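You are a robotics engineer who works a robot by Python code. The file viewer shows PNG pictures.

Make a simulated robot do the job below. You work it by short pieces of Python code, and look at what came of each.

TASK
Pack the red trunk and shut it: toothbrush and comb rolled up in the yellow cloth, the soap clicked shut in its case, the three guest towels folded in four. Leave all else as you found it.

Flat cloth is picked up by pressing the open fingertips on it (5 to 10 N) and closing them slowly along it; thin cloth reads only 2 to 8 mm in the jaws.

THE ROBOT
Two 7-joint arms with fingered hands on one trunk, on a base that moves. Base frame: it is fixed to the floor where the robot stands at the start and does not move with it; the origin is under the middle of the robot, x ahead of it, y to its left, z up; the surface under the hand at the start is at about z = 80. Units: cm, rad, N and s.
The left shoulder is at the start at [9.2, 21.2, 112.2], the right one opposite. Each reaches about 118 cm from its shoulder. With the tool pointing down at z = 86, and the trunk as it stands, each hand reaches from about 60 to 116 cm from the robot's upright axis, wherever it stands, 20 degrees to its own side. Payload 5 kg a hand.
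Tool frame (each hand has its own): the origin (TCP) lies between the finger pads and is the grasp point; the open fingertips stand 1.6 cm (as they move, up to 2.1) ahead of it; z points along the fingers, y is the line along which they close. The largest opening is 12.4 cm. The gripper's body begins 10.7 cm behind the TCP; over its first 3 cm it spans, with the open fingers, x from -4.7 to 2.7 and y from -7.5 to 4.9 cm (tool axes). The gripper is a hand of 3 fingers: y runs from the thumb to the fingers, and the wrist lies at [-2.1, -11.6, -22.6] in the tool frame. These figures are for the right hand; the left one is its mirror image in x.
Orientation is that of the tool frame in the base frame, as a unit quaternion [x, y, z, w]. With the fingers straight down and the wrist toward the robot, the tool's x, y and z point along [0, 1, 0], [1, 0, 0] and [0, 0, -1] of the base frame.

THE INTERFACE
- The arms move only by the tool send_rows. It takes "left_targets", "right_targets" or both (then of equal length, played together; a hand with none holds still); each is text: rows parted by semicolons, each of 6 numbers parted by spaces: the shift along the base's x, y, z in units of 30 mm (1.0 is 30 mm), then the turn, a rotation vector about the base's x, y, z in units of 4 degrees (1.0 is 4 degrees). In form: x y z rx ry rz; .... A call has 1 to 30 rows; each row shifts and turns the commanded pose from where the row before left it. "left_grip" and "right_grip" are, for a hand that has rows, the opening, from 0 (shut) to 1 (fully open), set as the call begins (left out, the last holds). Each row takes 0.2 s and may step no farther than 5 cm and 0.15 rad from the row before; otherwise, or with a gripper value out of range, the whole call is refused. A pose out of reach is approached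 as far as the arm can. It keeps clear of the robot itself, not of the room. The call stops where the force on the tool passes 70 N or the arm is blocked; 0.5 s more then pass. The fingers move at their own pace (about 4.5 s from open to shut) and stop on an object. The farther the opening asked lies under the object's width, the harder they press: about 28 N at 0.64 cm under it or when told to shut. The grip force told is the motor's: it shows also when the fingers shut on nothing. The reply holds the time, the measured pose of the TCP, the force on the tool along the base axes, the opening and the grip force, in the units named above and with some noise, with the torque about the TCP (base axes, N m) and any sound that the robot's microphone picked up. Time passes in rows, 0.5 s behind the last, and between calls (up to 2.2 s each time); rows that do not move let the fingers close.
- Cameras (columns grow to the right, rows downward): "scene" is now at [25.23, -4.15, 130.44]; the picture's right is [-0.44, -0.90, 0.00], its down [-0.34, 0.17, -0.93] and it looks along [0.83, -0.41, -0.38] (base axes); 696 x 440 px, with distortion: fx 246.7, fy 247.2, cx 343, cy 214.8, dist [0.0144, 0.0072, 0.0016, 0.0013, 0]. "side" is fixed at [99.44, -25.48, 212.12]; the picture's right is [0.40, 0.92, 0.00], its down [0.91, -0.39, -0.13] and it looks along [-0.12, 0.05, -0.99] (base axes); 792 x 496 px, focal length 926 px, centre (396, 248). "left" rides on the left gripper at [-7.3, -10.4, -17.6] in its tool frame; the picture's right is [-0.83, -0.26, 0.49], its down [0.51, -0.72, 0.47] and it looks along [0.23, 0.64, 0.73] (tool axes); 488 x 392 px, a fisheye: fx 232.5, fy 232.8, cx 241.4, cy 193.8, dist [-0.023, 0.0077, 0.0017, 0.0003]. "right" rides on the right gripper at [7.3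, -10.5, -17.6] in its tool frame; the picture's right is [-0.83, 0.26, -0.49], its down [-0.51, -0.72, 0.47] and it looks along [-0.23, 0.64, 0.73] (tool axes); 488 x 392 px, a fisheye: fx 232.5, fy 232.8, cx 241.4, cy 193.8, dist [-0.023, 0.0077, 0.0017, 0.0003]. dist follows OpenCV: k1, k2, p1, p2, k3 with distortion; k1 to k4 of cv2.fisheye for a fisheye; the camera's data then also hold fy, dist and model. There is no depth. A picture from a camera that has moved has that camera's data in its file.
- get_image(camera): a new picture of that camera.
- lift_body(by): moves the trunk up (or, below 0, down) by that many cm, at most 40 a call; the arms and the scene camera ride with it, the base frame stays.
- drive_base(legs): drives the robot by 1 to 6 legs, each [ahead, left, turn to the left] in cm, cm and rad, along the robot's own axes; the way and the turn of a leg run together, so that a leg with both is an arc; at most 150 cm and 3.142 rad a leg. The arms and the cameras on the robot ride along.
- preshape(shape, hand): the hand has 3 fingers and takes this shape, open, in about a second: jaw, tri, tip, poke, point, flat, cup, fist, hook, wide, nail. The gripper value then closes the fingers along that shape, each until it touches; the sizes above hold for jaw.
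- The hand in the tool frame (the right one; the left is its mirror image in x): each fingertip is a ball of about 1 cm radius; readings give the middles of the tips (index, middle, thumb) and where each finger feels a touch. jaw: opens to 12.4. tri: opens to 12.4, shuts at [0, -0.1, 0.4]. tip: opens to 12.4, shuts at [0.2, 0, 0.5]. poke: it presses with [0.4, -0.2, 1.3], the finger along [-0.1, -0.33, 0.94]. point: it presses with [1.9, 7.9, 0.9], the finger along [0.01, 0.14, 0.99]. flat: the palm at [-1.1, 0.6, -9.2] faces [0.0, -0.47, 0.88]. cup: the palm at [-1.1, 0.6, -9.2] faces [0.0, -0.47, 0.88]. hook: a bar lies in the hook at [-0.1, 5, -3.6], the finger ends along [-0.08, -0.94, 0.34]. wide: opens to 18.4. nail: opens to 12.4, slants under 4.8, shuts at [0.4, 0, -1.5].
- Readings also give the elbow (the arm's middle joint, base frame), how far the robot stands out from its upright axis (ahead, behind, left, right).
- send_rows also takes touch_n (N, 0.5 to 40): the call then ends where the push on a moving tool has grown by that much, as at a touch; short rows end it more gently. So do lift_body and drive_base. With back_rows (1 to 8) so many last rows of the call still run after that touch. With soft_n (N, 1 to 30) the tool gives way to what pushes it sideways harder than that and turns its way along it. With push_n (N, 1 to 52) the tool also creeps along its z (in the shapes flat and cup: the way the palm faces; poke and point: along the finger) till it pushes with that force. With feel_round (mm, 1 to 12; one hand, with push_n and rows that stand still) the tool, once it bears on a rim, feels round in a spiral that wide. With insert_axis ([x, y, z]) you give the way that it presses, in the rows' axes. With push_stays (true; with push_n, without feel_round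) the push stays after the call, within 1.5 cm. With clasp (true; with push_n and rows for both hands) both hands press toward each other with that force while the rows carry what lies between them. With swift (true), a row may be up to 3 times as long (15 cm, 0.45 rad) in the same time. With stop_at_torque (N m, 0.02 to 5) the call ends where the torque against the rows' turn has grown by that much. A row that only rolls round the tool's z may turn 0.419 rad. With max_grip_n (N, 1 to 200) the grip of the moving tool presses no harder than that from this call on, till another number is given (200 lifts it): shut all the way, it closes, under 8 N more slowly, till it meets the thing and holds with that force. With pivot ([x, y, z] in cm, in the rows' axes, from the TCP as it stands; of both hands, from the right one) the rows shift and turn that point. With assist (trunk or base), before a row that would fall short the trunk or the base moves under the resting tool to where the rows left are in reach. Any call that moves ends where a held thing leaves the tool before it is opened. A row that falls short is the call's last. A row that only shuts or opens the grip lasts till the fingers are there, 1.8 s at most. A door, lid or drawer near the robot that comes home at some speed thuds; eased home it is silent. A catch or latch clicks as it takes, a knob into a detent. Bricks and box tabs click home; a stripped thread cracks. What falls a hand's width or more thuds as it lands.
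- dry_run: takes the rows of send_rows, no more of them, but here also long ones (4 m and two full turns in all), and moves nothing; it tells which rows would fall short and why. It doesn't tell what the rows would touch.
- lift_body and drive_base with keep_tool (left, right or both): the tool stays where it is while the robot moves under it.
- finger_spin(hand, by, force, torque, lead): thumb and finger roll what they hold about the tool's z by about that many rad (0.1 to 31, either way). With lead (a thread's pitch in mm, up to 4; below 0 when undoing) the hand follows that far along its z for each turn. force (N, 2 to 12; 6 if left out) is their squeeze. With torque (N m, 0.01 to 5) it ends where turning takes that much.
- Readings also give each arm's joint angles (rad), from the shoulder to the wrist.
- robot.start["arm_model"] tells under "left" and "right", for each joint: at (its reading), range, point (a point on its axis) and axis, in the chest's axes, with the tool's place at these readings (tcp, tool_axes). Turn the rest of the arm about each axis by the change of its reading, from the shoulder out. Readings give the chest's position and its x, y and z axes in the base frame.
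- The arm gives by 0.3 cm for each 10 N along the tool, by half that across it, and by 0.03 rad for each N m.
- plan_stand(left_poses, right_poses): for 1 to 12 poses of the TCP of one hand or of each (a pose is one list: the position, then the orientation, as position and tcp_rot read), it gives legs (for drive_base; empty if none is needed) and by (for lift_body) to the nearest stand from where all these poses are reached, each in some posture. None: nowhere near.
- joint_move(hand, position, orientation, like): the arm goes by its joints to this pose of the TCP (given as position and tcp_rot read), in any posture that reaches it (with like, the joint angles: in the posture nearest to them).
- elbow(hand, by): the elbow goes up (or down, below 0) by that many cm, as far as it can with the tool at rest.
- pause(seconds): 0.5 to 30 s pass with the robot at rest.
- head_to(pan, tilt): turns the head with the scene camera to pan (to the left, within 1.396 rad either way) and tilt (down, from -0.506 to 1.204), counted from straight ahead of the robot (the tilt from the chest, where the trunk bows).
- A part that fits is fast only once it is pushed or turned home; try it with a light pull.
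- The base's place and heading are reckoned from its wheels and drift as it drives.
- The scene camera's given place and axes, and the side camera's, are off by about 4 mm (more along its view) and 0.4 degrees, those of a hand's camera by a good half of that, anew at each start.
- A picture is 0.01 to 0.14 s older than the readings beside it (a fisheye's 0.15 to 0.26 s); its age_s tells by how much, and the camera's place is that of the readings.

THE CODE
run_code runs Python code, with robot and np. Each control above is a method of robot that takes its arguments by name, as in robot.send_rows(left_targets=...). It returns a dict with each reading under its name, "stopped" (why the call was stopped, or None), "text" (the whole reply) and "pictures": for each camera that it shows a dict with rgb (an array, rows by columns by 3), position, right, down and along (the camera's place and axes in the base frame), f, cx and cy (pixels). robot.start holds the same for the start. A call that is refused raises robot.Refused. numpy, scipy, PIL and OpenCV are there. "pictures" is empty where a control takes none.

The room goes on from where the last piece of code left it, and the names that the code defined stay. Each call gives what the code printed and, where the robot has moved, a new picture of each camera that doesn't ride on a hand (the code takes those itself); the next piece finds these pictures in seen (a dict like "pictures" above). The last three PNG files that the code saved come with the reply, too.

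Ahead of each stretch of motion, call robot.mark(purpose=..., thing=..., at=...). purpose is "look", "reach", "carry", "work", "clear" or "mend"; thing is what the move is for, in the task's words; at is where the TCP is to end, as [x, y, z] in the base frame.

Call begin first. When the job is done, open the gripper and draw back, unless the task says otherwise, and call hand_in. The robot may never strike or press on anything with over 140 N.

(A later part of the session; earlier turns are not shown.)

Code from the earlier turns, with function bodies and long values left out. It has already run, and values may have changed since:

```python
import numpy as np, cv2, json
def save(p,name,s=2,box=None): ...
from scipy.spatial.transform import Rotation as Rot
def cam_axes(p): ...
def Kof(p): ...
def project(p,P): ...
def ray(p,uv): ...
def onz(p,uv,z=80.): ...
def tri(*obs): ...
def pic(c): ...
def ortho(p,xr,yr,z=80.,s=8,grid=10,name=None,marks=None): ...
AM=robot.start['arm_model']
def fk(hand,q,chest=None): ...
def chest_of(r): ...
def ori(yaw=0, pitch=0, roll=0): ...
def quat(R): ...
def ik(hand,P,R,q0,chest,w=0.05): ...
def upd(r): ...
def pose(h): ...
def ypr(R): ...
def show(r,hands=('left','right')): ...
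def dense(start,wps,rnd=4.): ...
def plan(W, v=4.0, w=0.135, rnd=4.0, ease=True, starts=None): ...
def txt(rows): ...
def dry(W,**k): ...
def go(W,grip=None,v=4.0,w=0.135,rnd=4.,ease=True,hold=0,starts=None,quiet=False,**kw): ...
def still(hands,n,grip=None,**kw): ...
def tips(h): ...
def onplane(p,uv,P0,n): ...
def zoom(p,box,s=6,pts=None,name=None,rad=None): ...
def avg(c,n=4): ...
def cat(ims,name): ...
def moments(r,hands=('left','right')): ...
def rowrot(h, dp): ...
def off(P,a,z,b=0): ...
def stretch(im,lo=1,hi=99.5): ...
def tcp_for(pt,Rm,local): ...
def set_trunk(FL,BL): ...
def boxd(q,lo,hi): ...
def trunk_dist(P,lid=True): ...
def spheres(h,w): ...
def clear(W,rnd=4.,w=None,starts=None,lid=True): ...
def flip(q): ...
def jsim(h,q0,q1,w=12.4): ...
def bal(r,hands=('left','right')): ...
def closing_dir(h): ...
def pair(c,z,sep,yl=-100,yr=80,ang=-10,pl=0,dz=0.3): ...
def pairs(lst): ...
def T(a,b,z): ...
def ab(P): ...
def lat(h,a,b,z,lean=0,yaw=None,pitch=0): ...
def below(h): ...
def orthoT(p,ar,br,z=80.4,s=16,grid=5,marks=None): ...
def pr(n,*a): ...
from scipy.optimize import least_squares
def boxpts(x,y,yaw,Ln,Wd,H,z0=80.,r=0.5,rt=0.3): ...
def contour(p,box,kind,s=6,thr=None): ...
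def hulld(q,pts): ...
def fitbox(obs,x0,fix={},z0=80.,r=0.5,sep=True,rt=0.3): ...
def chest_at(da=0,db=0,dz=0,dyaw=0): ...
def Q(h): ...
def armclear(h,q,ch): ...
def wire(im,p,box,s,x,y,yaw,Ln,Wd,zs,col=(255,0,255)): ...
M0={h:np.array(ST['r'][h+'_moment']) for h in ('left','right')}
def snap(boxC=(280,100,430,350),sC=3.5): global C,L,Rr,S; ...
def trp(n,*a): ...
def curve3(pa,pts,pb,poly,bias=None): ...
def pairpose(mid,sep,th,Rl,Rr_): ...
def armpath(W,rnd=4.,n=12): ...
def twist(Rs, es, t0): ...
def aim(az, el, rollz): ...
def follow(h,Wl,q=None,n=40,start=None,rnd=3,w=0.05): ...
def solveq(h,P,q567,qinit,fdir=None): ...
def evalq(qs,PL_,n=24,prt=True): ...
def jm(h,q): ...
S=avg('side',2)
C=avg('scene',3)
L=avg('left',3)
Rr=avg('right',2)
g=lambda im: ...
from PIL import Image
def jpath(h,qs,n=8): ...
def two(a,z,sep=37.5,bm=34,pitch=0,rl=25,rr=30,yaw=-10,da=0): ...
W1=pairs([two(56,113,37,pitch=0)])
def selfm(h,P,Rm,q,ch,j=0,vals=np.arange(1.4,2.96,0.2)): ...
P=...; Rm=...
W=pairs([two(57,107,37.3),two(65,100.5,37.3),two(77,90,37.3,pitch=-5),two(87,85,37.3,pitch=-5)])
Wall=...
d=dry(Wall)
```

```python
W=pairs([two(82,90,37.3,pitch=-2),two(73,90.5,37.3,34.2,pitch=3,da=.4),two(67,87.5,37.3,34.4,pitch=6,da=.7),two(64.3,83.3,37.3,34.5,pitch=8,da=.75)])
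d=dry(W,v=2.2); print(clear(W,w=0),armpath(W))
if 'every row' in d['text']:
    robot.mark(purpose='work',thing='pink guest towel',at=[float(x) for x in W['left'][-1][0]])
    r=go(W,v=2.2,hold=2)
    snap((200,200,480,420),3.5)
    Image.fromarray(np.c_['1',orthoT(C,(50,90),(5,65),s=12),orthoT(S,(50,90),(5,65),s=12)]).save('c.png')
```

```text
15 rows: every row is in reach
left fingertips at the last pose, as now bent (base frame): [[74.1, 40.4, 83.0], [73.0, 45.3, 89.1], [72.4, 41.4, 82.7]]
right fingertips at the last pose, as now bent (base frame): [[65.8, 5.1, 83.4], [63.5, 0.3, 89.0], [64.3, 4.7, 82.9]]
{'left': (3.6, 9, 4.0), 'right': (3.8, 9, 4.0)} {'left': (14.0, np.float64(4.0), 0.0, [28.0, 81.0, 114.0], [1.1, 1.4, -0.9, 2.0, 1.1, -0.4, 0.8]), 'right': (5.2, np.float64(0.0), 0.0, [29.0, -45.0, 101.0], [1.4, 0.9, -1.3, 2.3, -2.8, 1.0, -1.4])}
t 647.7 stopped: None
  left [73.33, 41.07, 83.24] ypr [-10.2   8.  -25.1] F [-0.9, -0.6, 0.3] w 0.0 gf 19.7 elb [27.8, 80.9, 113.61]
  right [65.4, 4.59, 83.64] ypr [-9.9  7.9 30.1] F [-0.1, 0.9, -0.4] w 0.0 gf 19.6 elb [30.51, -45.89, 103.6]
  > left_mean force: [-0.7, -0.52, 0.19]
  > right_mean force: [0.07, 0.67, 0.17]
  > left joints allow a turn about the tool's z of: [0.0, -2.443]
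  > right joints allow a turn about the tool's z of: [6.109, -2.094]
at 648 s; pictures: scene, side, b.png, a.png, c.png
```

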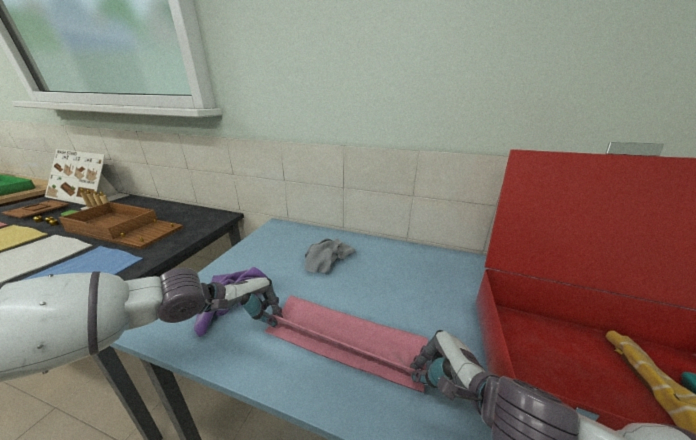

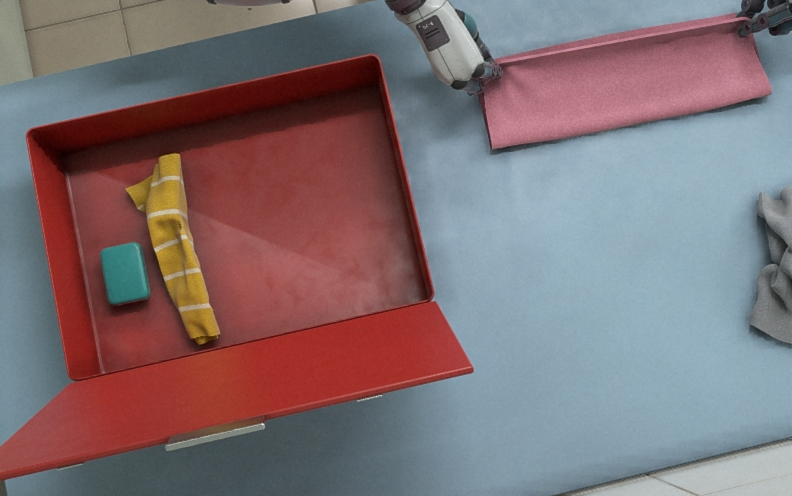

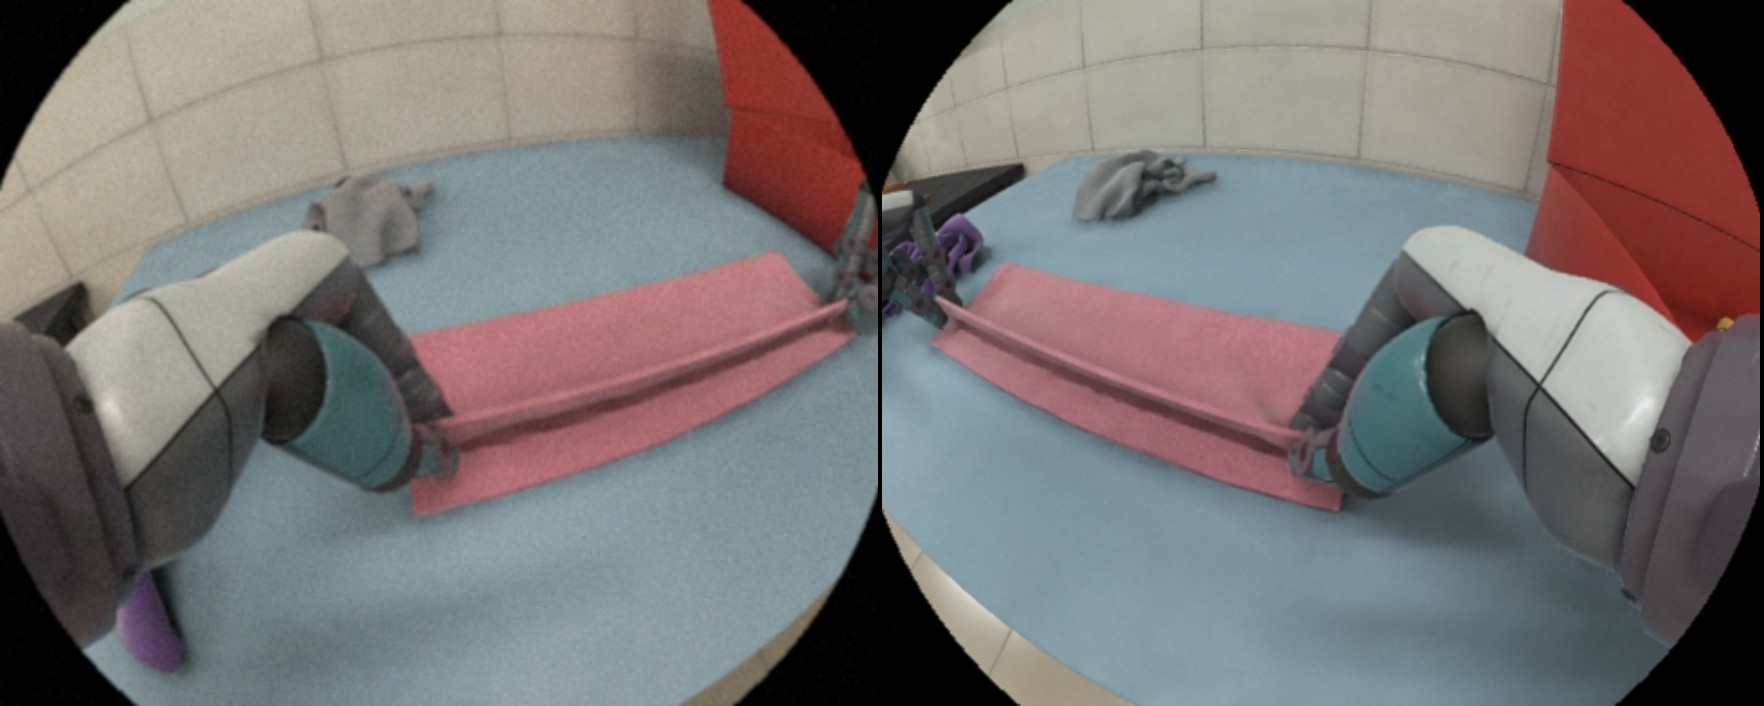

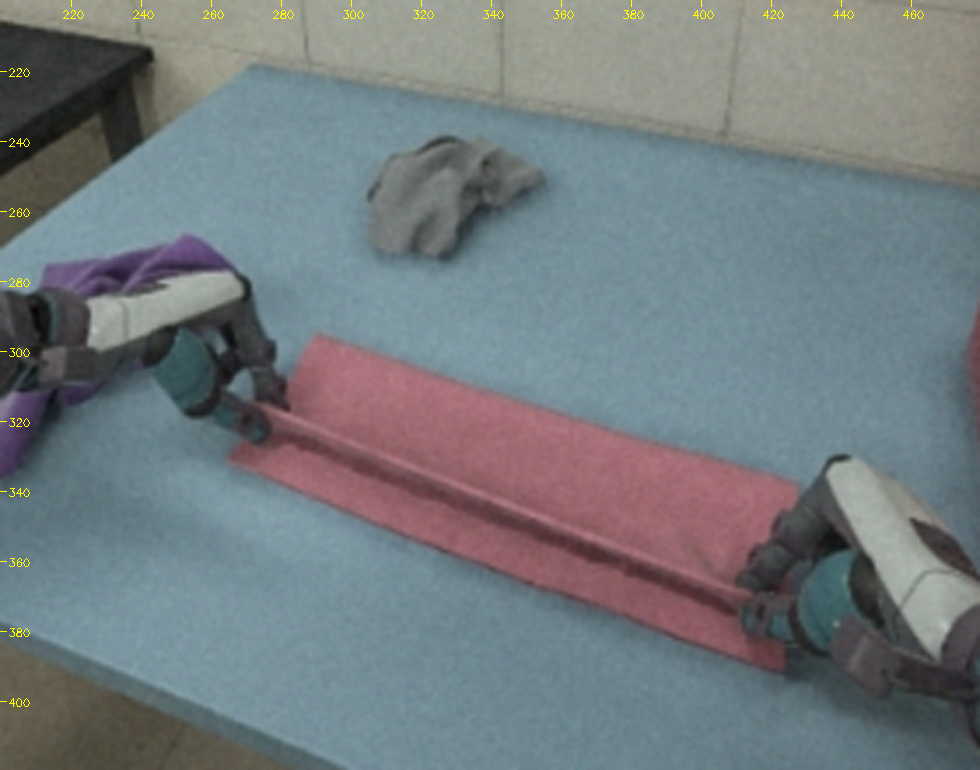

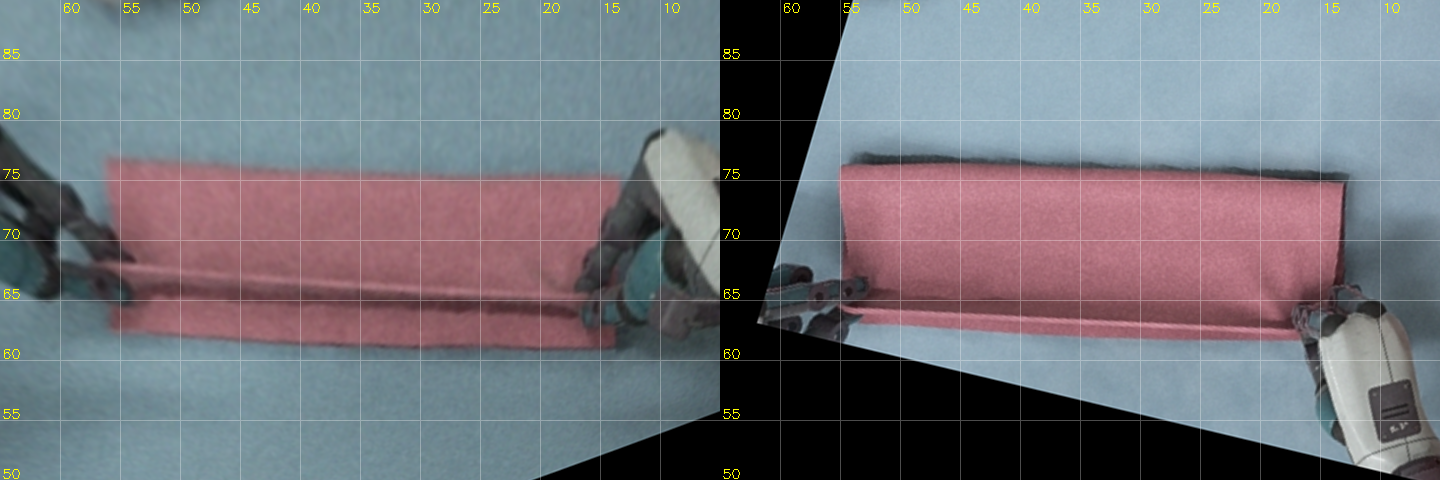

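```python
pl,Rl=pose('left'); pr,Rr_=pose('right')
robot.mark(purpose='clear',thing='pink guest towel',at=[float(x) for x in pl+T(-1,6,12)])
r=still(('left','right'),4,grip={'left':4.5,'right':4.5})
W={'left':[(pl+T(-1.0,2,2),Rl),(pl+T(-1,6,12),ori(-10,3,-20))],'right':[(pr+T(-1.0,-2,2),Rr_),(pr+T(-1,-1,15),ori(-10,0,25))]}
print(clear(W,w=5)); r=go(W,v=2.5,rnd=2)
print(Q('right').round(2),Q('left').round(2))
S=avg('side'); C=avg('scene'); L=pic('left'); Rr=pic('right')
Image.fromarray(np.c_['1',orthoT(C,(50,90),(5,65),s=12),orthoT(S,(50,90),(5,65),s=12)]).save('c.png')
cat([cv2.resize(L['rgb'],None,fx=1.8,fy=1.8),cv2.resize(Rr['rgb'],None,fx=1.8,fy=1.8)],'b.png')
```

```text
t 649.6 stopped: None
  left [73.31, 41.08, 83.26] ypr [-10.2   8.  -25.1] F [-0.7, -0.1, 0.2] w 4.81 gf 0.0 elb [27.8, 80.9, 113.61]
  right [65.37, 4.58, 83.64] ypr [-9.9  7.9 30.3] F [-0.4, 0.3, -0.3] w 4.52 gf 0.0 elb [30.4, -45.92, 103.6]
  > left_mean force: [-0.74, -0.13, 0.17]
  > right_mean force: [-0.33, 0.43, -0.3]
  > left joints allow a turn about the tool's z of: [0.0, -2.443]
  > right joints allow a turn about the tool's z of: [6.109, -2.094]
{'left': (3.2, 9, 0.0), 'right': (3.5, 9, 0.0)}
t 651.7 stopped: None
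  left [73.43, 47.22, 95.26] ypr [-10.1   2.8 -19.7] F [-0.5, -0.1, 0.4] w 4.81 gf 0.0 elb [25.31, 82.1, 119.51]
  right [64.2, 3.78, 98.59] ypr [-9.8  0.2 24.4] F [-0.2, -0.2, -0.6] w 4.52 gf 0.0 elb [34.71, -46.29, 113.09]
  > left joints allow a turn about the tool's z of: [3.316, -2.443]
  > right joints allow a turn about the tool's z of: [5.061, -1.047]
[ 1.82  0.92 -1.34  2.35 -2.3   1.26 -1.48] [ 1.21  1.55 -0.8   2.05  1.44 -0.72  0.6 ]
at 652 s; pictures: scene, side, c.png, b.png
```

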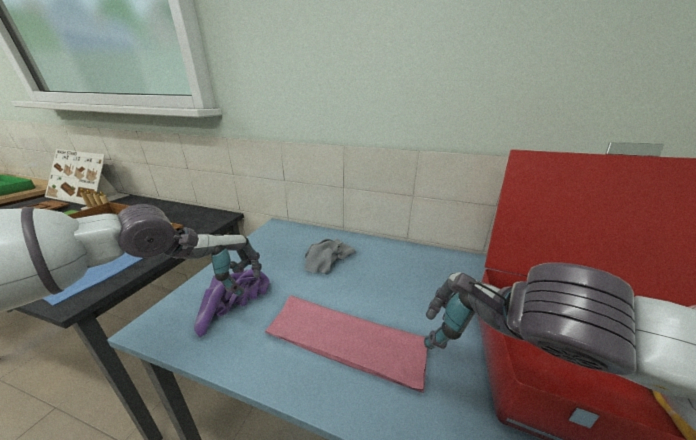

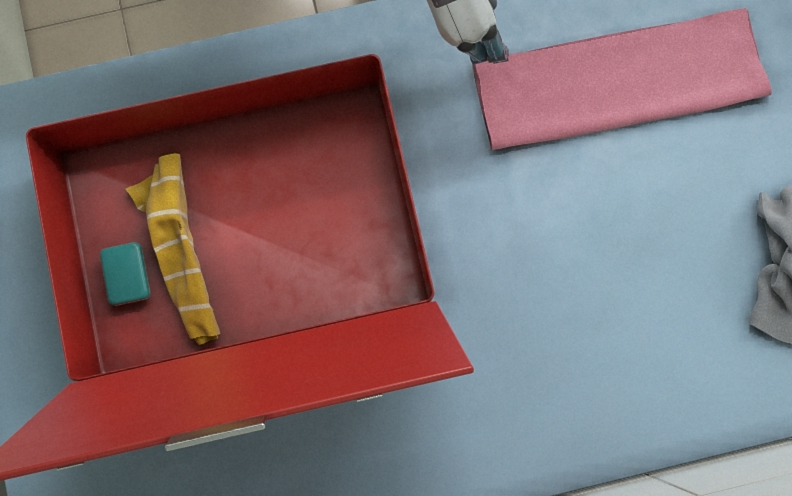

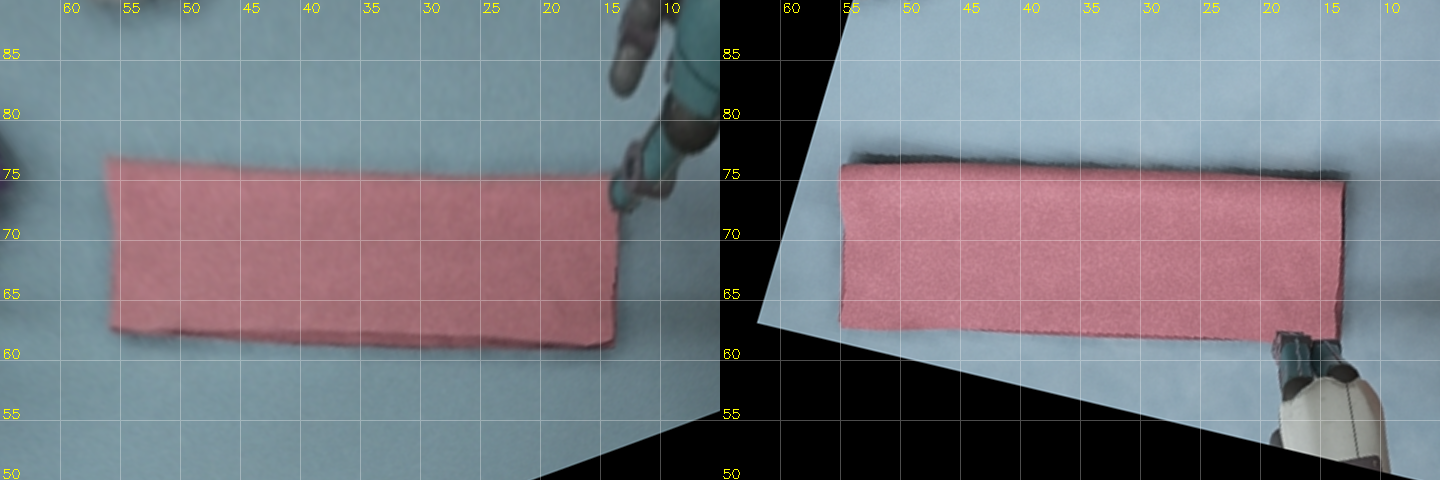

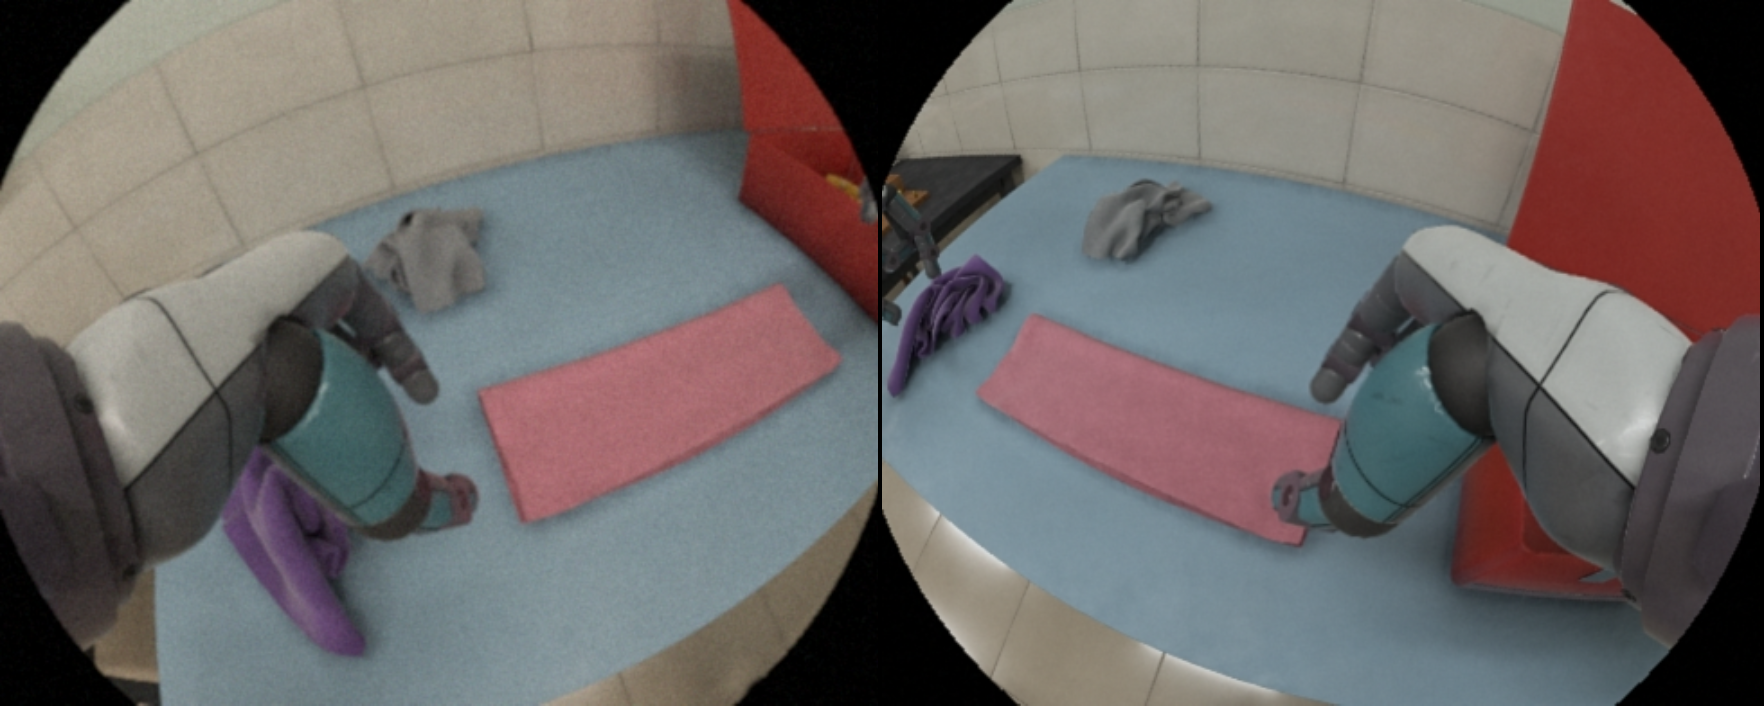

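```python
CH=chest_at()
Ppre=T(68.4,34.6,93); Rpre=ori(78,0.6,0)
q0=Q('right')
for qi in ([1.8,.9,-1.4,2.0,1.4,-1.2,0.2],[2.2,.9,-1.6,2.0,1.4,-1.0,0.0],[2.0,.7,-1.4,2.0,1.0,-1.0,0.0]):
    qn,e=ik('right',Ppre,Rpre,np.array(qi),CH); print(qn.round(2),round(e,2),fk('right',qn,CH)[2][3].round(0))
    print(jsim('right',q0,qn)[::2])
```

```text
[ 1.82  0.39 -1.34  1.69  1.51 -1.09 -0.28] 0.0 [ 51. -28. 110.]
[[ 64.2   3.8  98.6  13.   96.5  34.7 -46.3 113.1]
 [ 57.6  19.6 106.   20.1  98.5  38.6 -43.3 112.2]
 [ 65.3  24.7 120.6  20.7 109.9  42.1 -39.8 111.3]
 [ 82.2  21.7 120.4  22.  108.3  45.3 -36.  110.6]
 [ 87.5  19.8 104.1  21.6 102.3  48.2 -31.9 110. ]
 [ 73.4  22.2  93.   26.   91.4  50.5 -27.5 109.5]]
[ 1.98  0.41 -1.54  1.69  1.64 -0.93 -0.28] 0.0 [ 51. -28. 116.]
[[ 64.2   3.8  98.6  13.   96.5  34.7 -46.3 113.1]
 [ 56.9  19.1 104.6  19.5  97.1  38.7 -43.4 113.2]
 [ 63.7  25.3 118.   20.5 107.6  42.4 -40.1 113.5]
 [ 80.1  23.8 118.1  21.7 107.4  45.8 -36.5 114.1]
 [ 85.8  21.4 103.3  21.3 101.5  48.7 -32.6 115. ]
 [ 73.4  22.2  93.   26.   91.4  51.3 -28.4 116. ]]
[ 1.83  0.39 -1.34  1.69  1.51 -1.08 -0.28] 0.0 [ 51. -28. 110.]
[[ 64.2   3.8  98.6  13.   96.5  34.7 -46.3 113.1]
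 [ 57.6  19.6 105.9  20.1  98.5  38.6 -43.3 112.2]
 [ 65.2  24.7 120.5  20.7 109.9  42.1 -39.8 111.4]
 [ 82.1  21.8 120.3  22.  108.3  45.4 -36.1 110.7]
 [ 87.4  19.9 104.1  21.6 102.2  48.2 -32.  110.2]
 [ 73.4  22.2  93.   26.   91.4  50.6 -27.6 109.7]]
at 652 s; pictures: none, as the robot has not moved
```

```python
qn,e=ik('right',Ppre,Rpre,np.array([2.2,.9,-1.6,2.0,1.4,-1.0,0.0]),CH)
robot.mark(purpose='reach',thing='pink guest towel',at=[float(x) for x in T(68.4,34.6,82.5)])
try:
    jm('right',qn)
    show(robot.preshape(shape='jaw',hand='right'),('right',))
except robot.Refused as e:
    print('refused',e)
Rr=avg('right'); L=pic('left')
Image.fromarray(np.c_['1',orthoT(Rr,(50,90),(5,65),z=81,s=12),orthoT(L,(50,90),(5,65),z=81,s=12)]).save('c.png')
```

```text
t 658.4 stopped: None
  right [73.35, 22.16, 93.0] ypr [78.1  0.5  0. ] F [0.2, 0.3, -0.1] w 4.52 gf 0.1 elb [51.1, -28.31, 114.09]
[ 1.94  0.41 -1.48  1.69  1.6  -0.98 -0.28]
t 659.3 stopped: None
  right [73.36, 22.17, 93.02] ypr [78.1  0.6  0.1] F [0.2, 0.3, -0.1] w 11.31 gf 0.1 elb [51.1, -28.31, 114.09]
at 660 s; pictures: scene, side, c.png
```

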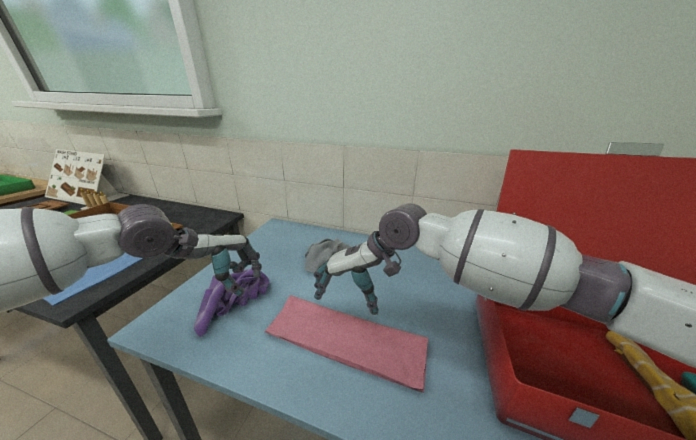

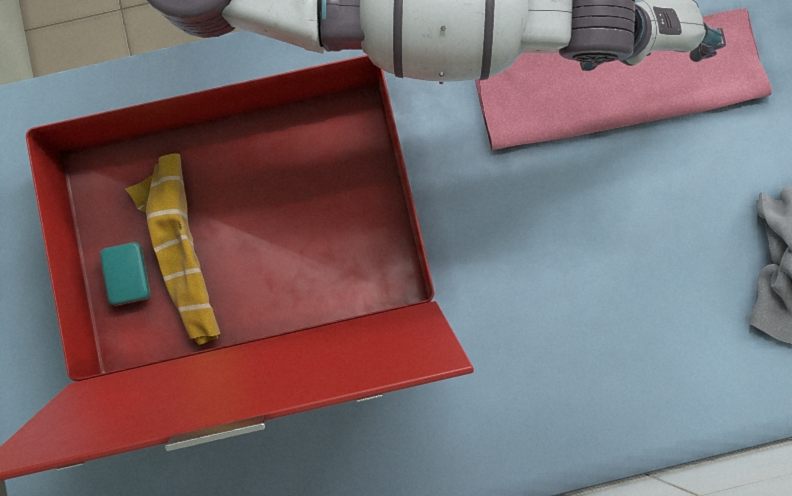

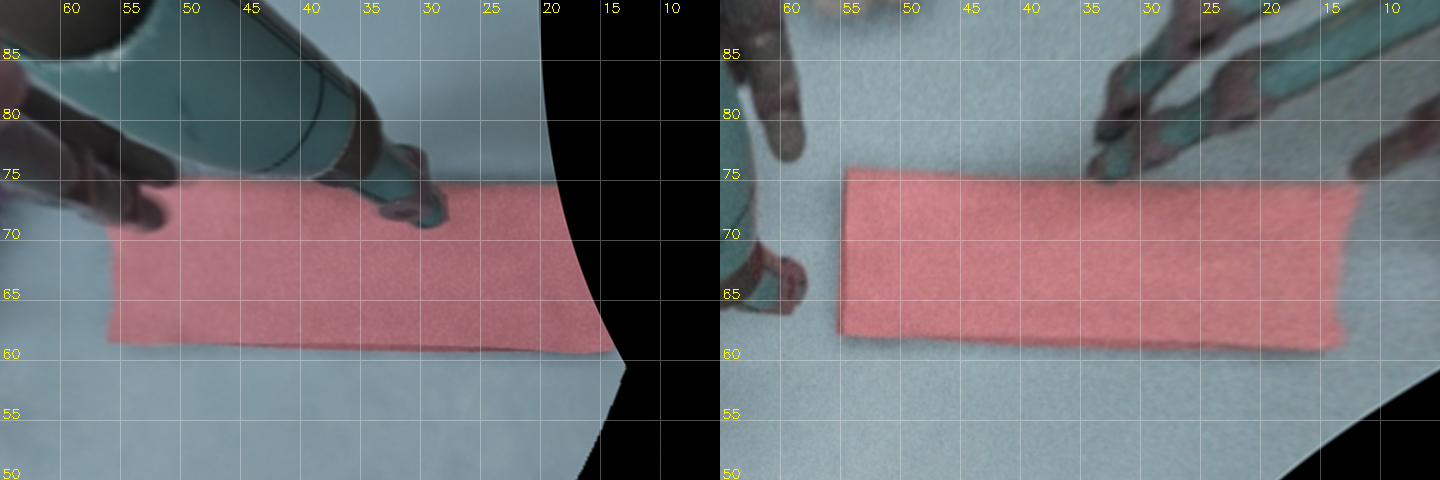

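```python
W={'right':[(T(67.9,34.9,83.2),ori(78.3,0.6,0))]}
print(armpath(W))
r=go(W,grip={'right':8.0},v=1.6,hold=2,max_grip_n=7.8)
M0['right']=np.array(r['right_moment'])
r=still(('right',),10,push_n=10); bal(r,('right',))
print(r['right_fingertips']); print([l for l in r['text'].split('\n') if 'touch' in l])
```

```text
{'right': (7.8, np.float64(1.0), 0.0, [50.0, -28.0, 109.0], [1.8, 0.4, -1.5, 1.7, 1.5, -0.9, -0.3])}
t 663.8 stopped: None
  right [72.95, 22.59, 83.25] ypr [78.1  0.6  0.1] F [0.2, 0.3, -0.1] w 8.0 gf 0.0 elb [50.4, -27.59, 109.19]
  > left_mean force: [-0.96, -0.12, 0.14]
  > right_mean force: [0.18, 0.32, -0.37]
  > right joints allow a turn about the tool's z of: [2.967, -2.793]
t 666.4 stopped: None
  right [73.0, 22.66, 82.24] ypr [77.9  0.8 -0.3] F [1.0, -0.5, 10.2] w 8.21 gf 7.8 elb [50.31, -27.39, 108.5]
  > left_mean force: [-0.95, -0.11, 0.14]
  > right_mean force: [0.44, -0.43, 7.37]
  > right joints allow a turn about the tool's z of: [3.142, -2.793]
  load at tool y: {'right': np.float64(0.2)}
[[0.89, 4.86, 0.48], [-1.49, 4.92, 0.47], [-0.04, -5.02, 0.3]]
[]
at 666 s; pictures: scene, side
```

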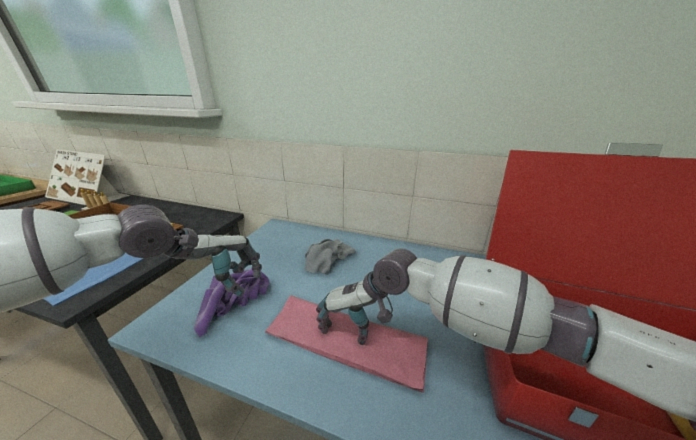

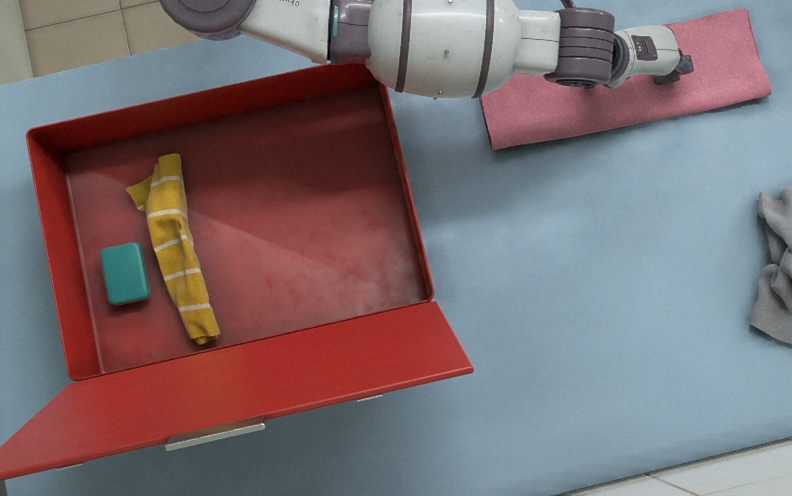

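```python
robot.mark(purpose='work',thing='pink guest towel',at=[float(x) for x in pose('right')[0]])
r=still(('right',),22,grip={'right':0},push_n=10,max_grip_n=7.8)
S=avg('side'); C=avg('scene'); L=avg('left'); Rr=avg('right')
zoom(C,(250,270,440,400),5,name='a.png')
cat([cv2.resize(L['rgb'],None,fx=1.8,fy=1.8),cv2.resize(Rr['rgb'],None,fx=1.8,fy=1.8)],'b.png')
```

```text
t 671.1 stopped: None
  right [72.97, 22.76, 82.22] ypr [78.1  0.9 -0.1] F [0.3, 1.3, 10.3] w 2.03 gf 7.7 elb [50.3, -27.4, 108.4]
  > left_mean force: [-0.97, -0.12, 0.12]
  > right_mean force: [0.22, 0.97, 9.9]
  > right joints allow a turn about the tool's z of: [3.142, -2.793]
at 671 s; pictures: scene, side, a.png, b.png
```

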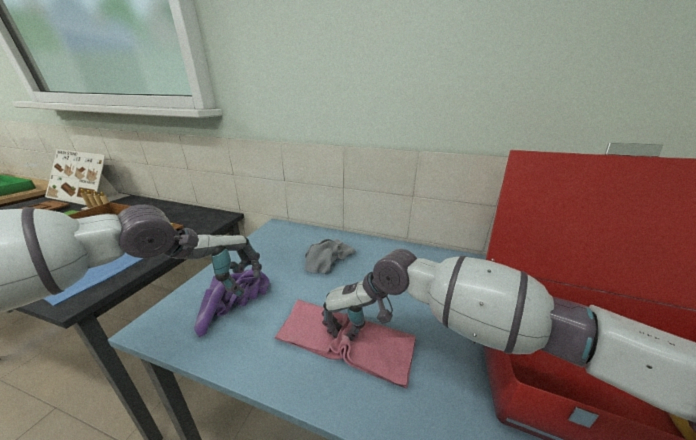

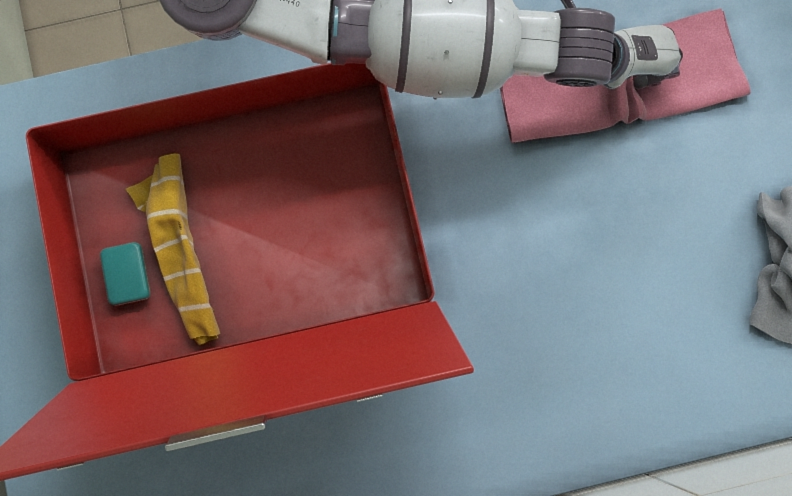

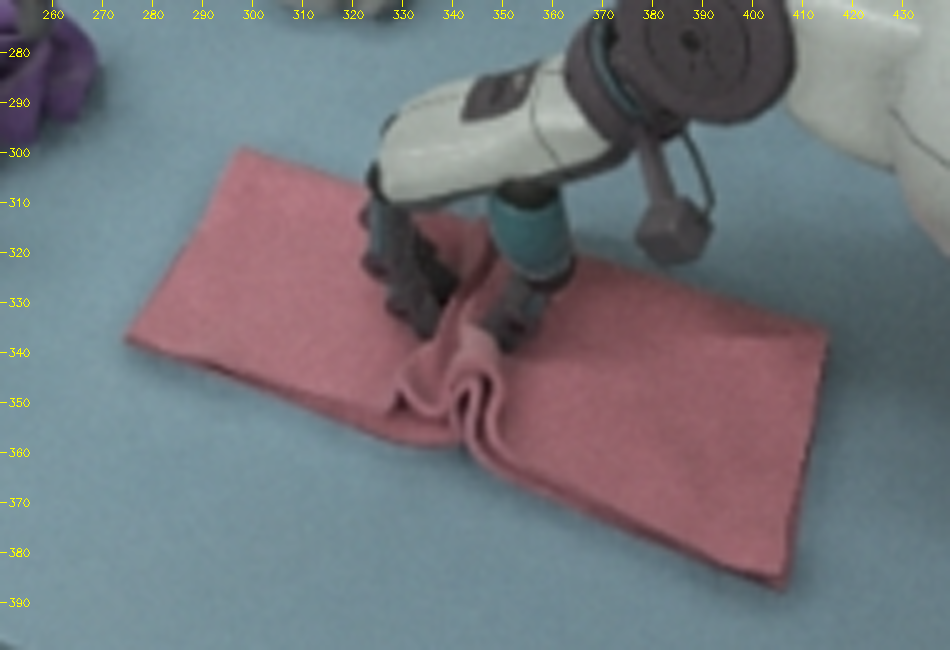

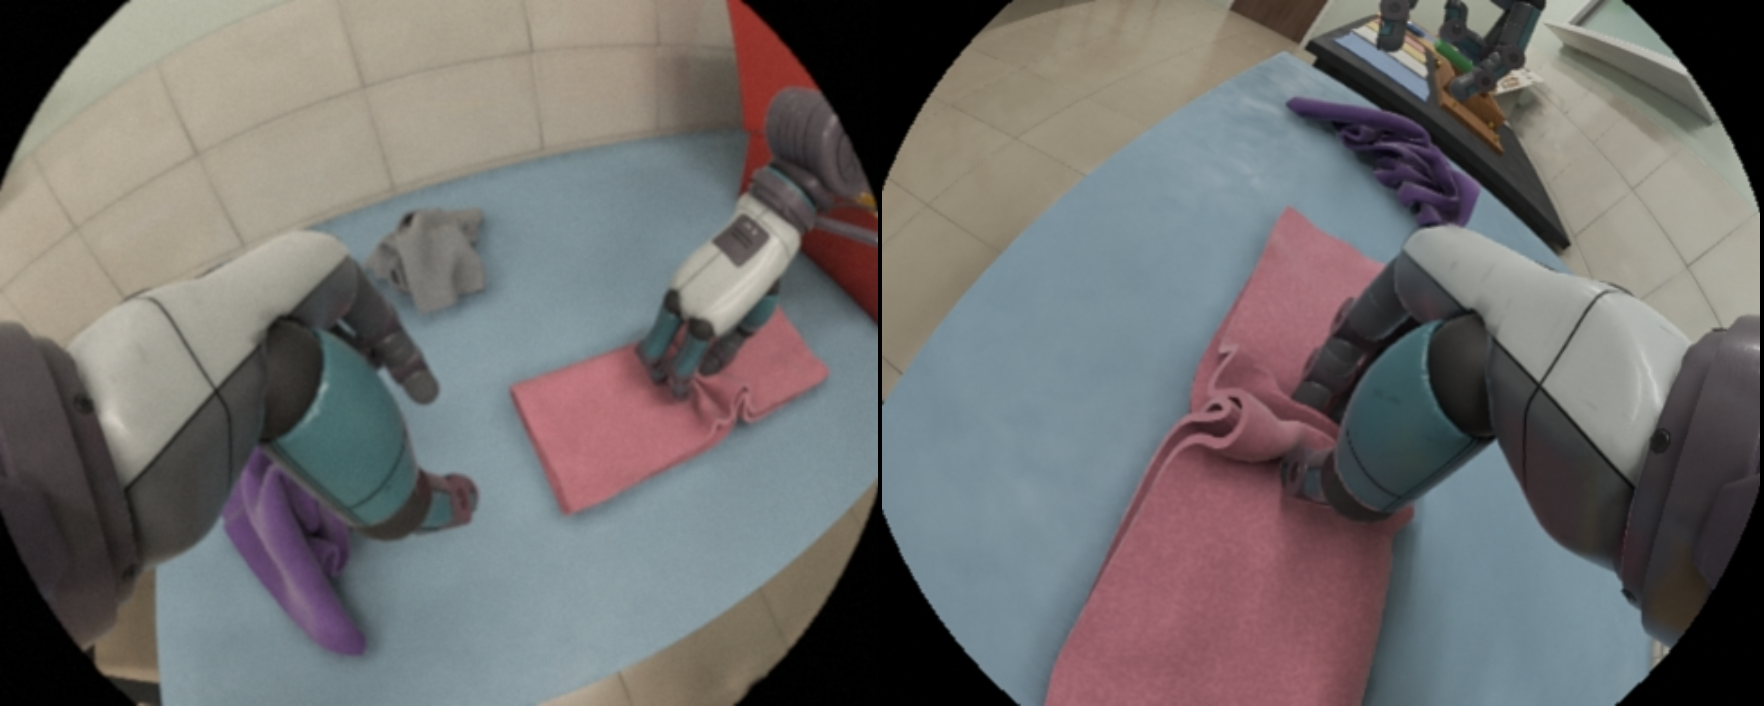

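```python
r=still(('right',),6,grip={'right':0},push_n=8,max_grip_n=20)
robot.mark(purpose='carry',thing='pink guest towel',at=[float(x) for x in T(84,-24,84)])
W={'right':[(T(67.9,34.9,93),ori(78.5,0.6,0)),(T(70,33,103),ori(80,0,0)),(T(77,22,110),ori(80,0,0))]}
r=go(W,v=2.4,hold=3)
S=avg('side'); C=avg('scene'); L=avg('left'); Rr=avg('right')
zoom(C,(330,170,500,370),4.5,name='a.png')
cat([cv2.resize(L['rgb'],None,fx=1.8,fy=1.8),cv2.resize(Rr['rgb'],None,fx=1.8,fy=1.8)],'b.png')
```

```text
t 672.7 stopped: None
  right [72.94, 22.74, 82.18] ypr [78.1  0.8 -0. ] F [0.2, 0.9, 7.7] w 1.77 gf 20.0 elb [50.3, -27.4, 108.4]
  > left_mean force: [-0.95, -0.13, 0.14]
  > right_mean force: [-0.25, 1.01, 8.1]
  > right joints allow a turn about the tool's z of: [3.142, -2.793]
t 676.8 stopped: None
  right [79.68, 8.2, 109.55] ypr [80.2 -0.2 -0.2] F [0.3, 0.4, -0.8] w 1.36 gf 20.4 elb [48.7, -33.2, 121.3]
  > left_mean force: [-0.73, -0.2, 0.44]
  > right_mean force: [0.2, 0.29, -0.63]
  > right joints allow a turn about the tool's z of: [3.84, -2.269]
at 678 s; pictures: scene, side, a.png, b.png
```

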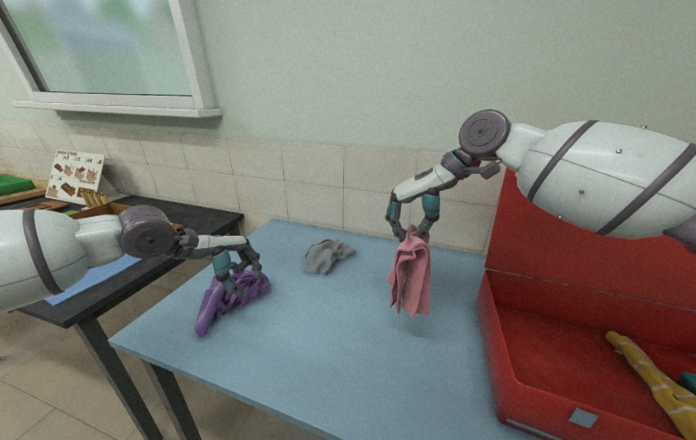

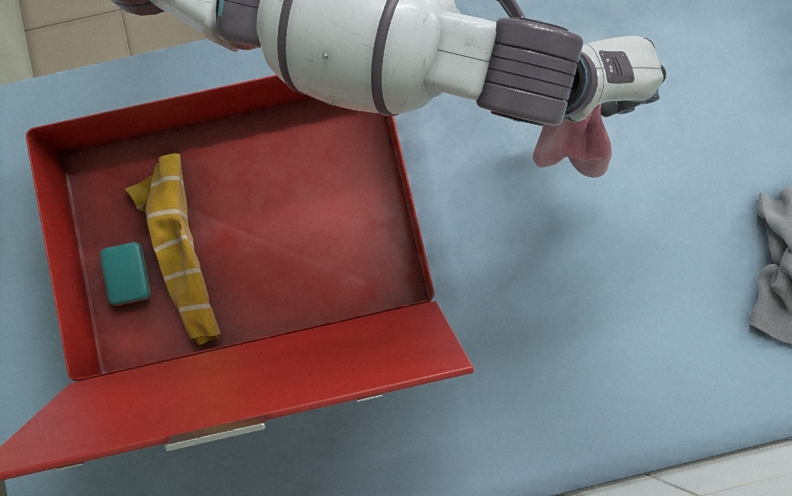

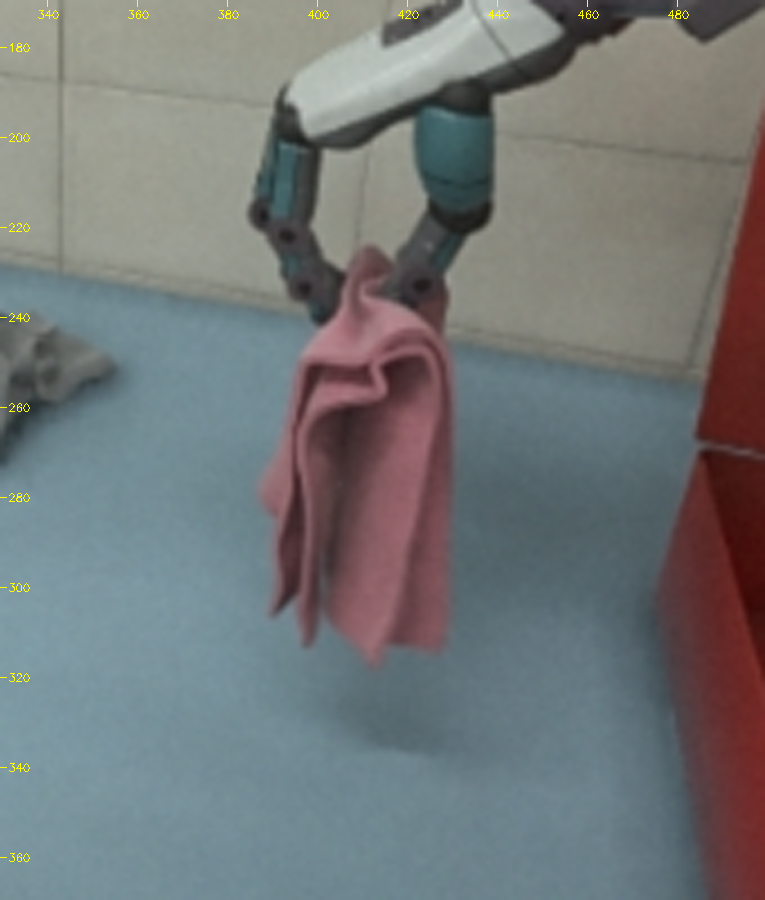

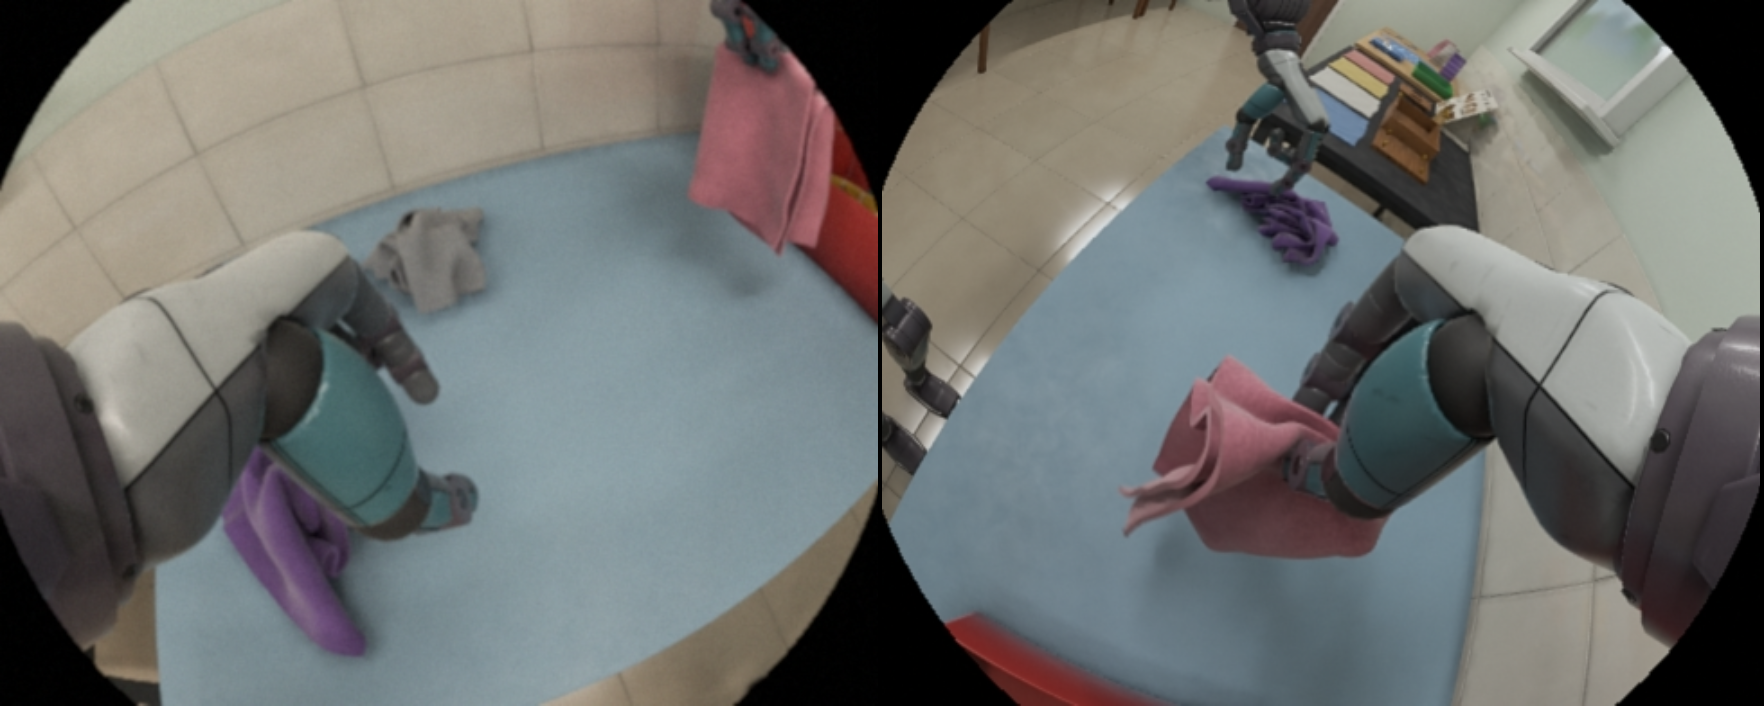

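```python
trp('bottom',(C,(398,312)),(L,(782/1.8,252/1.8)))
W={'right':[(T(84,8,110),ori(80,0,0)),(T(85.3,-7,104.5),ori(80,4,0)),(T(85.3,-15,97),ori(80,8,0)),(T(85.3,-20.5,90.5),ori(80,10,0)),(T(85.3,-24.5,84),ori(80,10,0))]}
dry(W,v=2.2); print(clear(W,w=1.4),armpath(W)); print(clear({'right':[(T(85.3,-24.5,95),ori(80,10,0))]},w=6,starts={'right':W['right'][-1]}))
print(follow('right',W['right'],n=11).round(1))
Image.fromarray(orthoT(S,(55,100),(-55,10),z=80.45,s=14)).save('c.png')
```

```text
bottom [71.1 21.6] 91.1 [0.05 0.05]
29 rows: every row is in reach
right fingertips at the last pose, as now bent (base frame): [[79.1, -37.5, 83.8], [81.4, -37.9, 83.8], [79.4, -40.7, 83.3]]
{'right': (3.4, 13, 5.0)} {'right': (2.2, np.float64(5.0), 0.0, [36.0, -44.0, 109.0], [1.7, 0.8, -1.2, 0.9, 2.1, -1.5, -1.6])}
{'right': (3.4, 13, 0.0)}
[[  0.    2.1   0.5  -1.3   1.5   1.9  -1.3  -0.6   0.   48.7 -33.2 121.3]
 [  0.5   2.1   0.6  -1.3   1.4   1.9  -1.3  -0.7   0.   47.  -35.7 121. ]
 [  1.    2.1   0.6  -1.3   1.3   2.   -1.4  -0.8   0.   45.6 -37.4 120.8]
 [  1.5   2.    0.7  -1.2   1.3   2.   -1.4  -1.    0.   42.6 -40.6 119.1]
 [  2.    2.    0.8  -1.2   1.2   2.   -1.5  -1.1   0.   39.9 -43.  117.4]
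 [  2.5   1.9   0.8  -1.2   1.2   2.1  -1.5  -1.2   0.   38.2 -44.2 115.7]
 [  3.    1.8   0.9  -1.2   1.1   2.1  -1.5  -1.3   0.   36.8 -44.9 114. ]
 [  3.5   1.8   0.9  -1.2   1.1   2.1  -1.5  -1.4   0.   36.2 -45.1 112.7]
 [  4.    1.8   0.9  -1.2   1.    2.1  -1.5  -1.5   0.   35.9 -45.  111.5]
 [  4.5   1.7   0.9  -1.2   0.9   2.1  -1.5  -1.6   0.   36.  -44.7 110.4]
 [  5.    1.7   0.8  -1.2   0.9   2.1  -1.5  -1.6   0.   36.4 -44.1 109.3]]
at 679 s; pictures: scene, side, c.png
```

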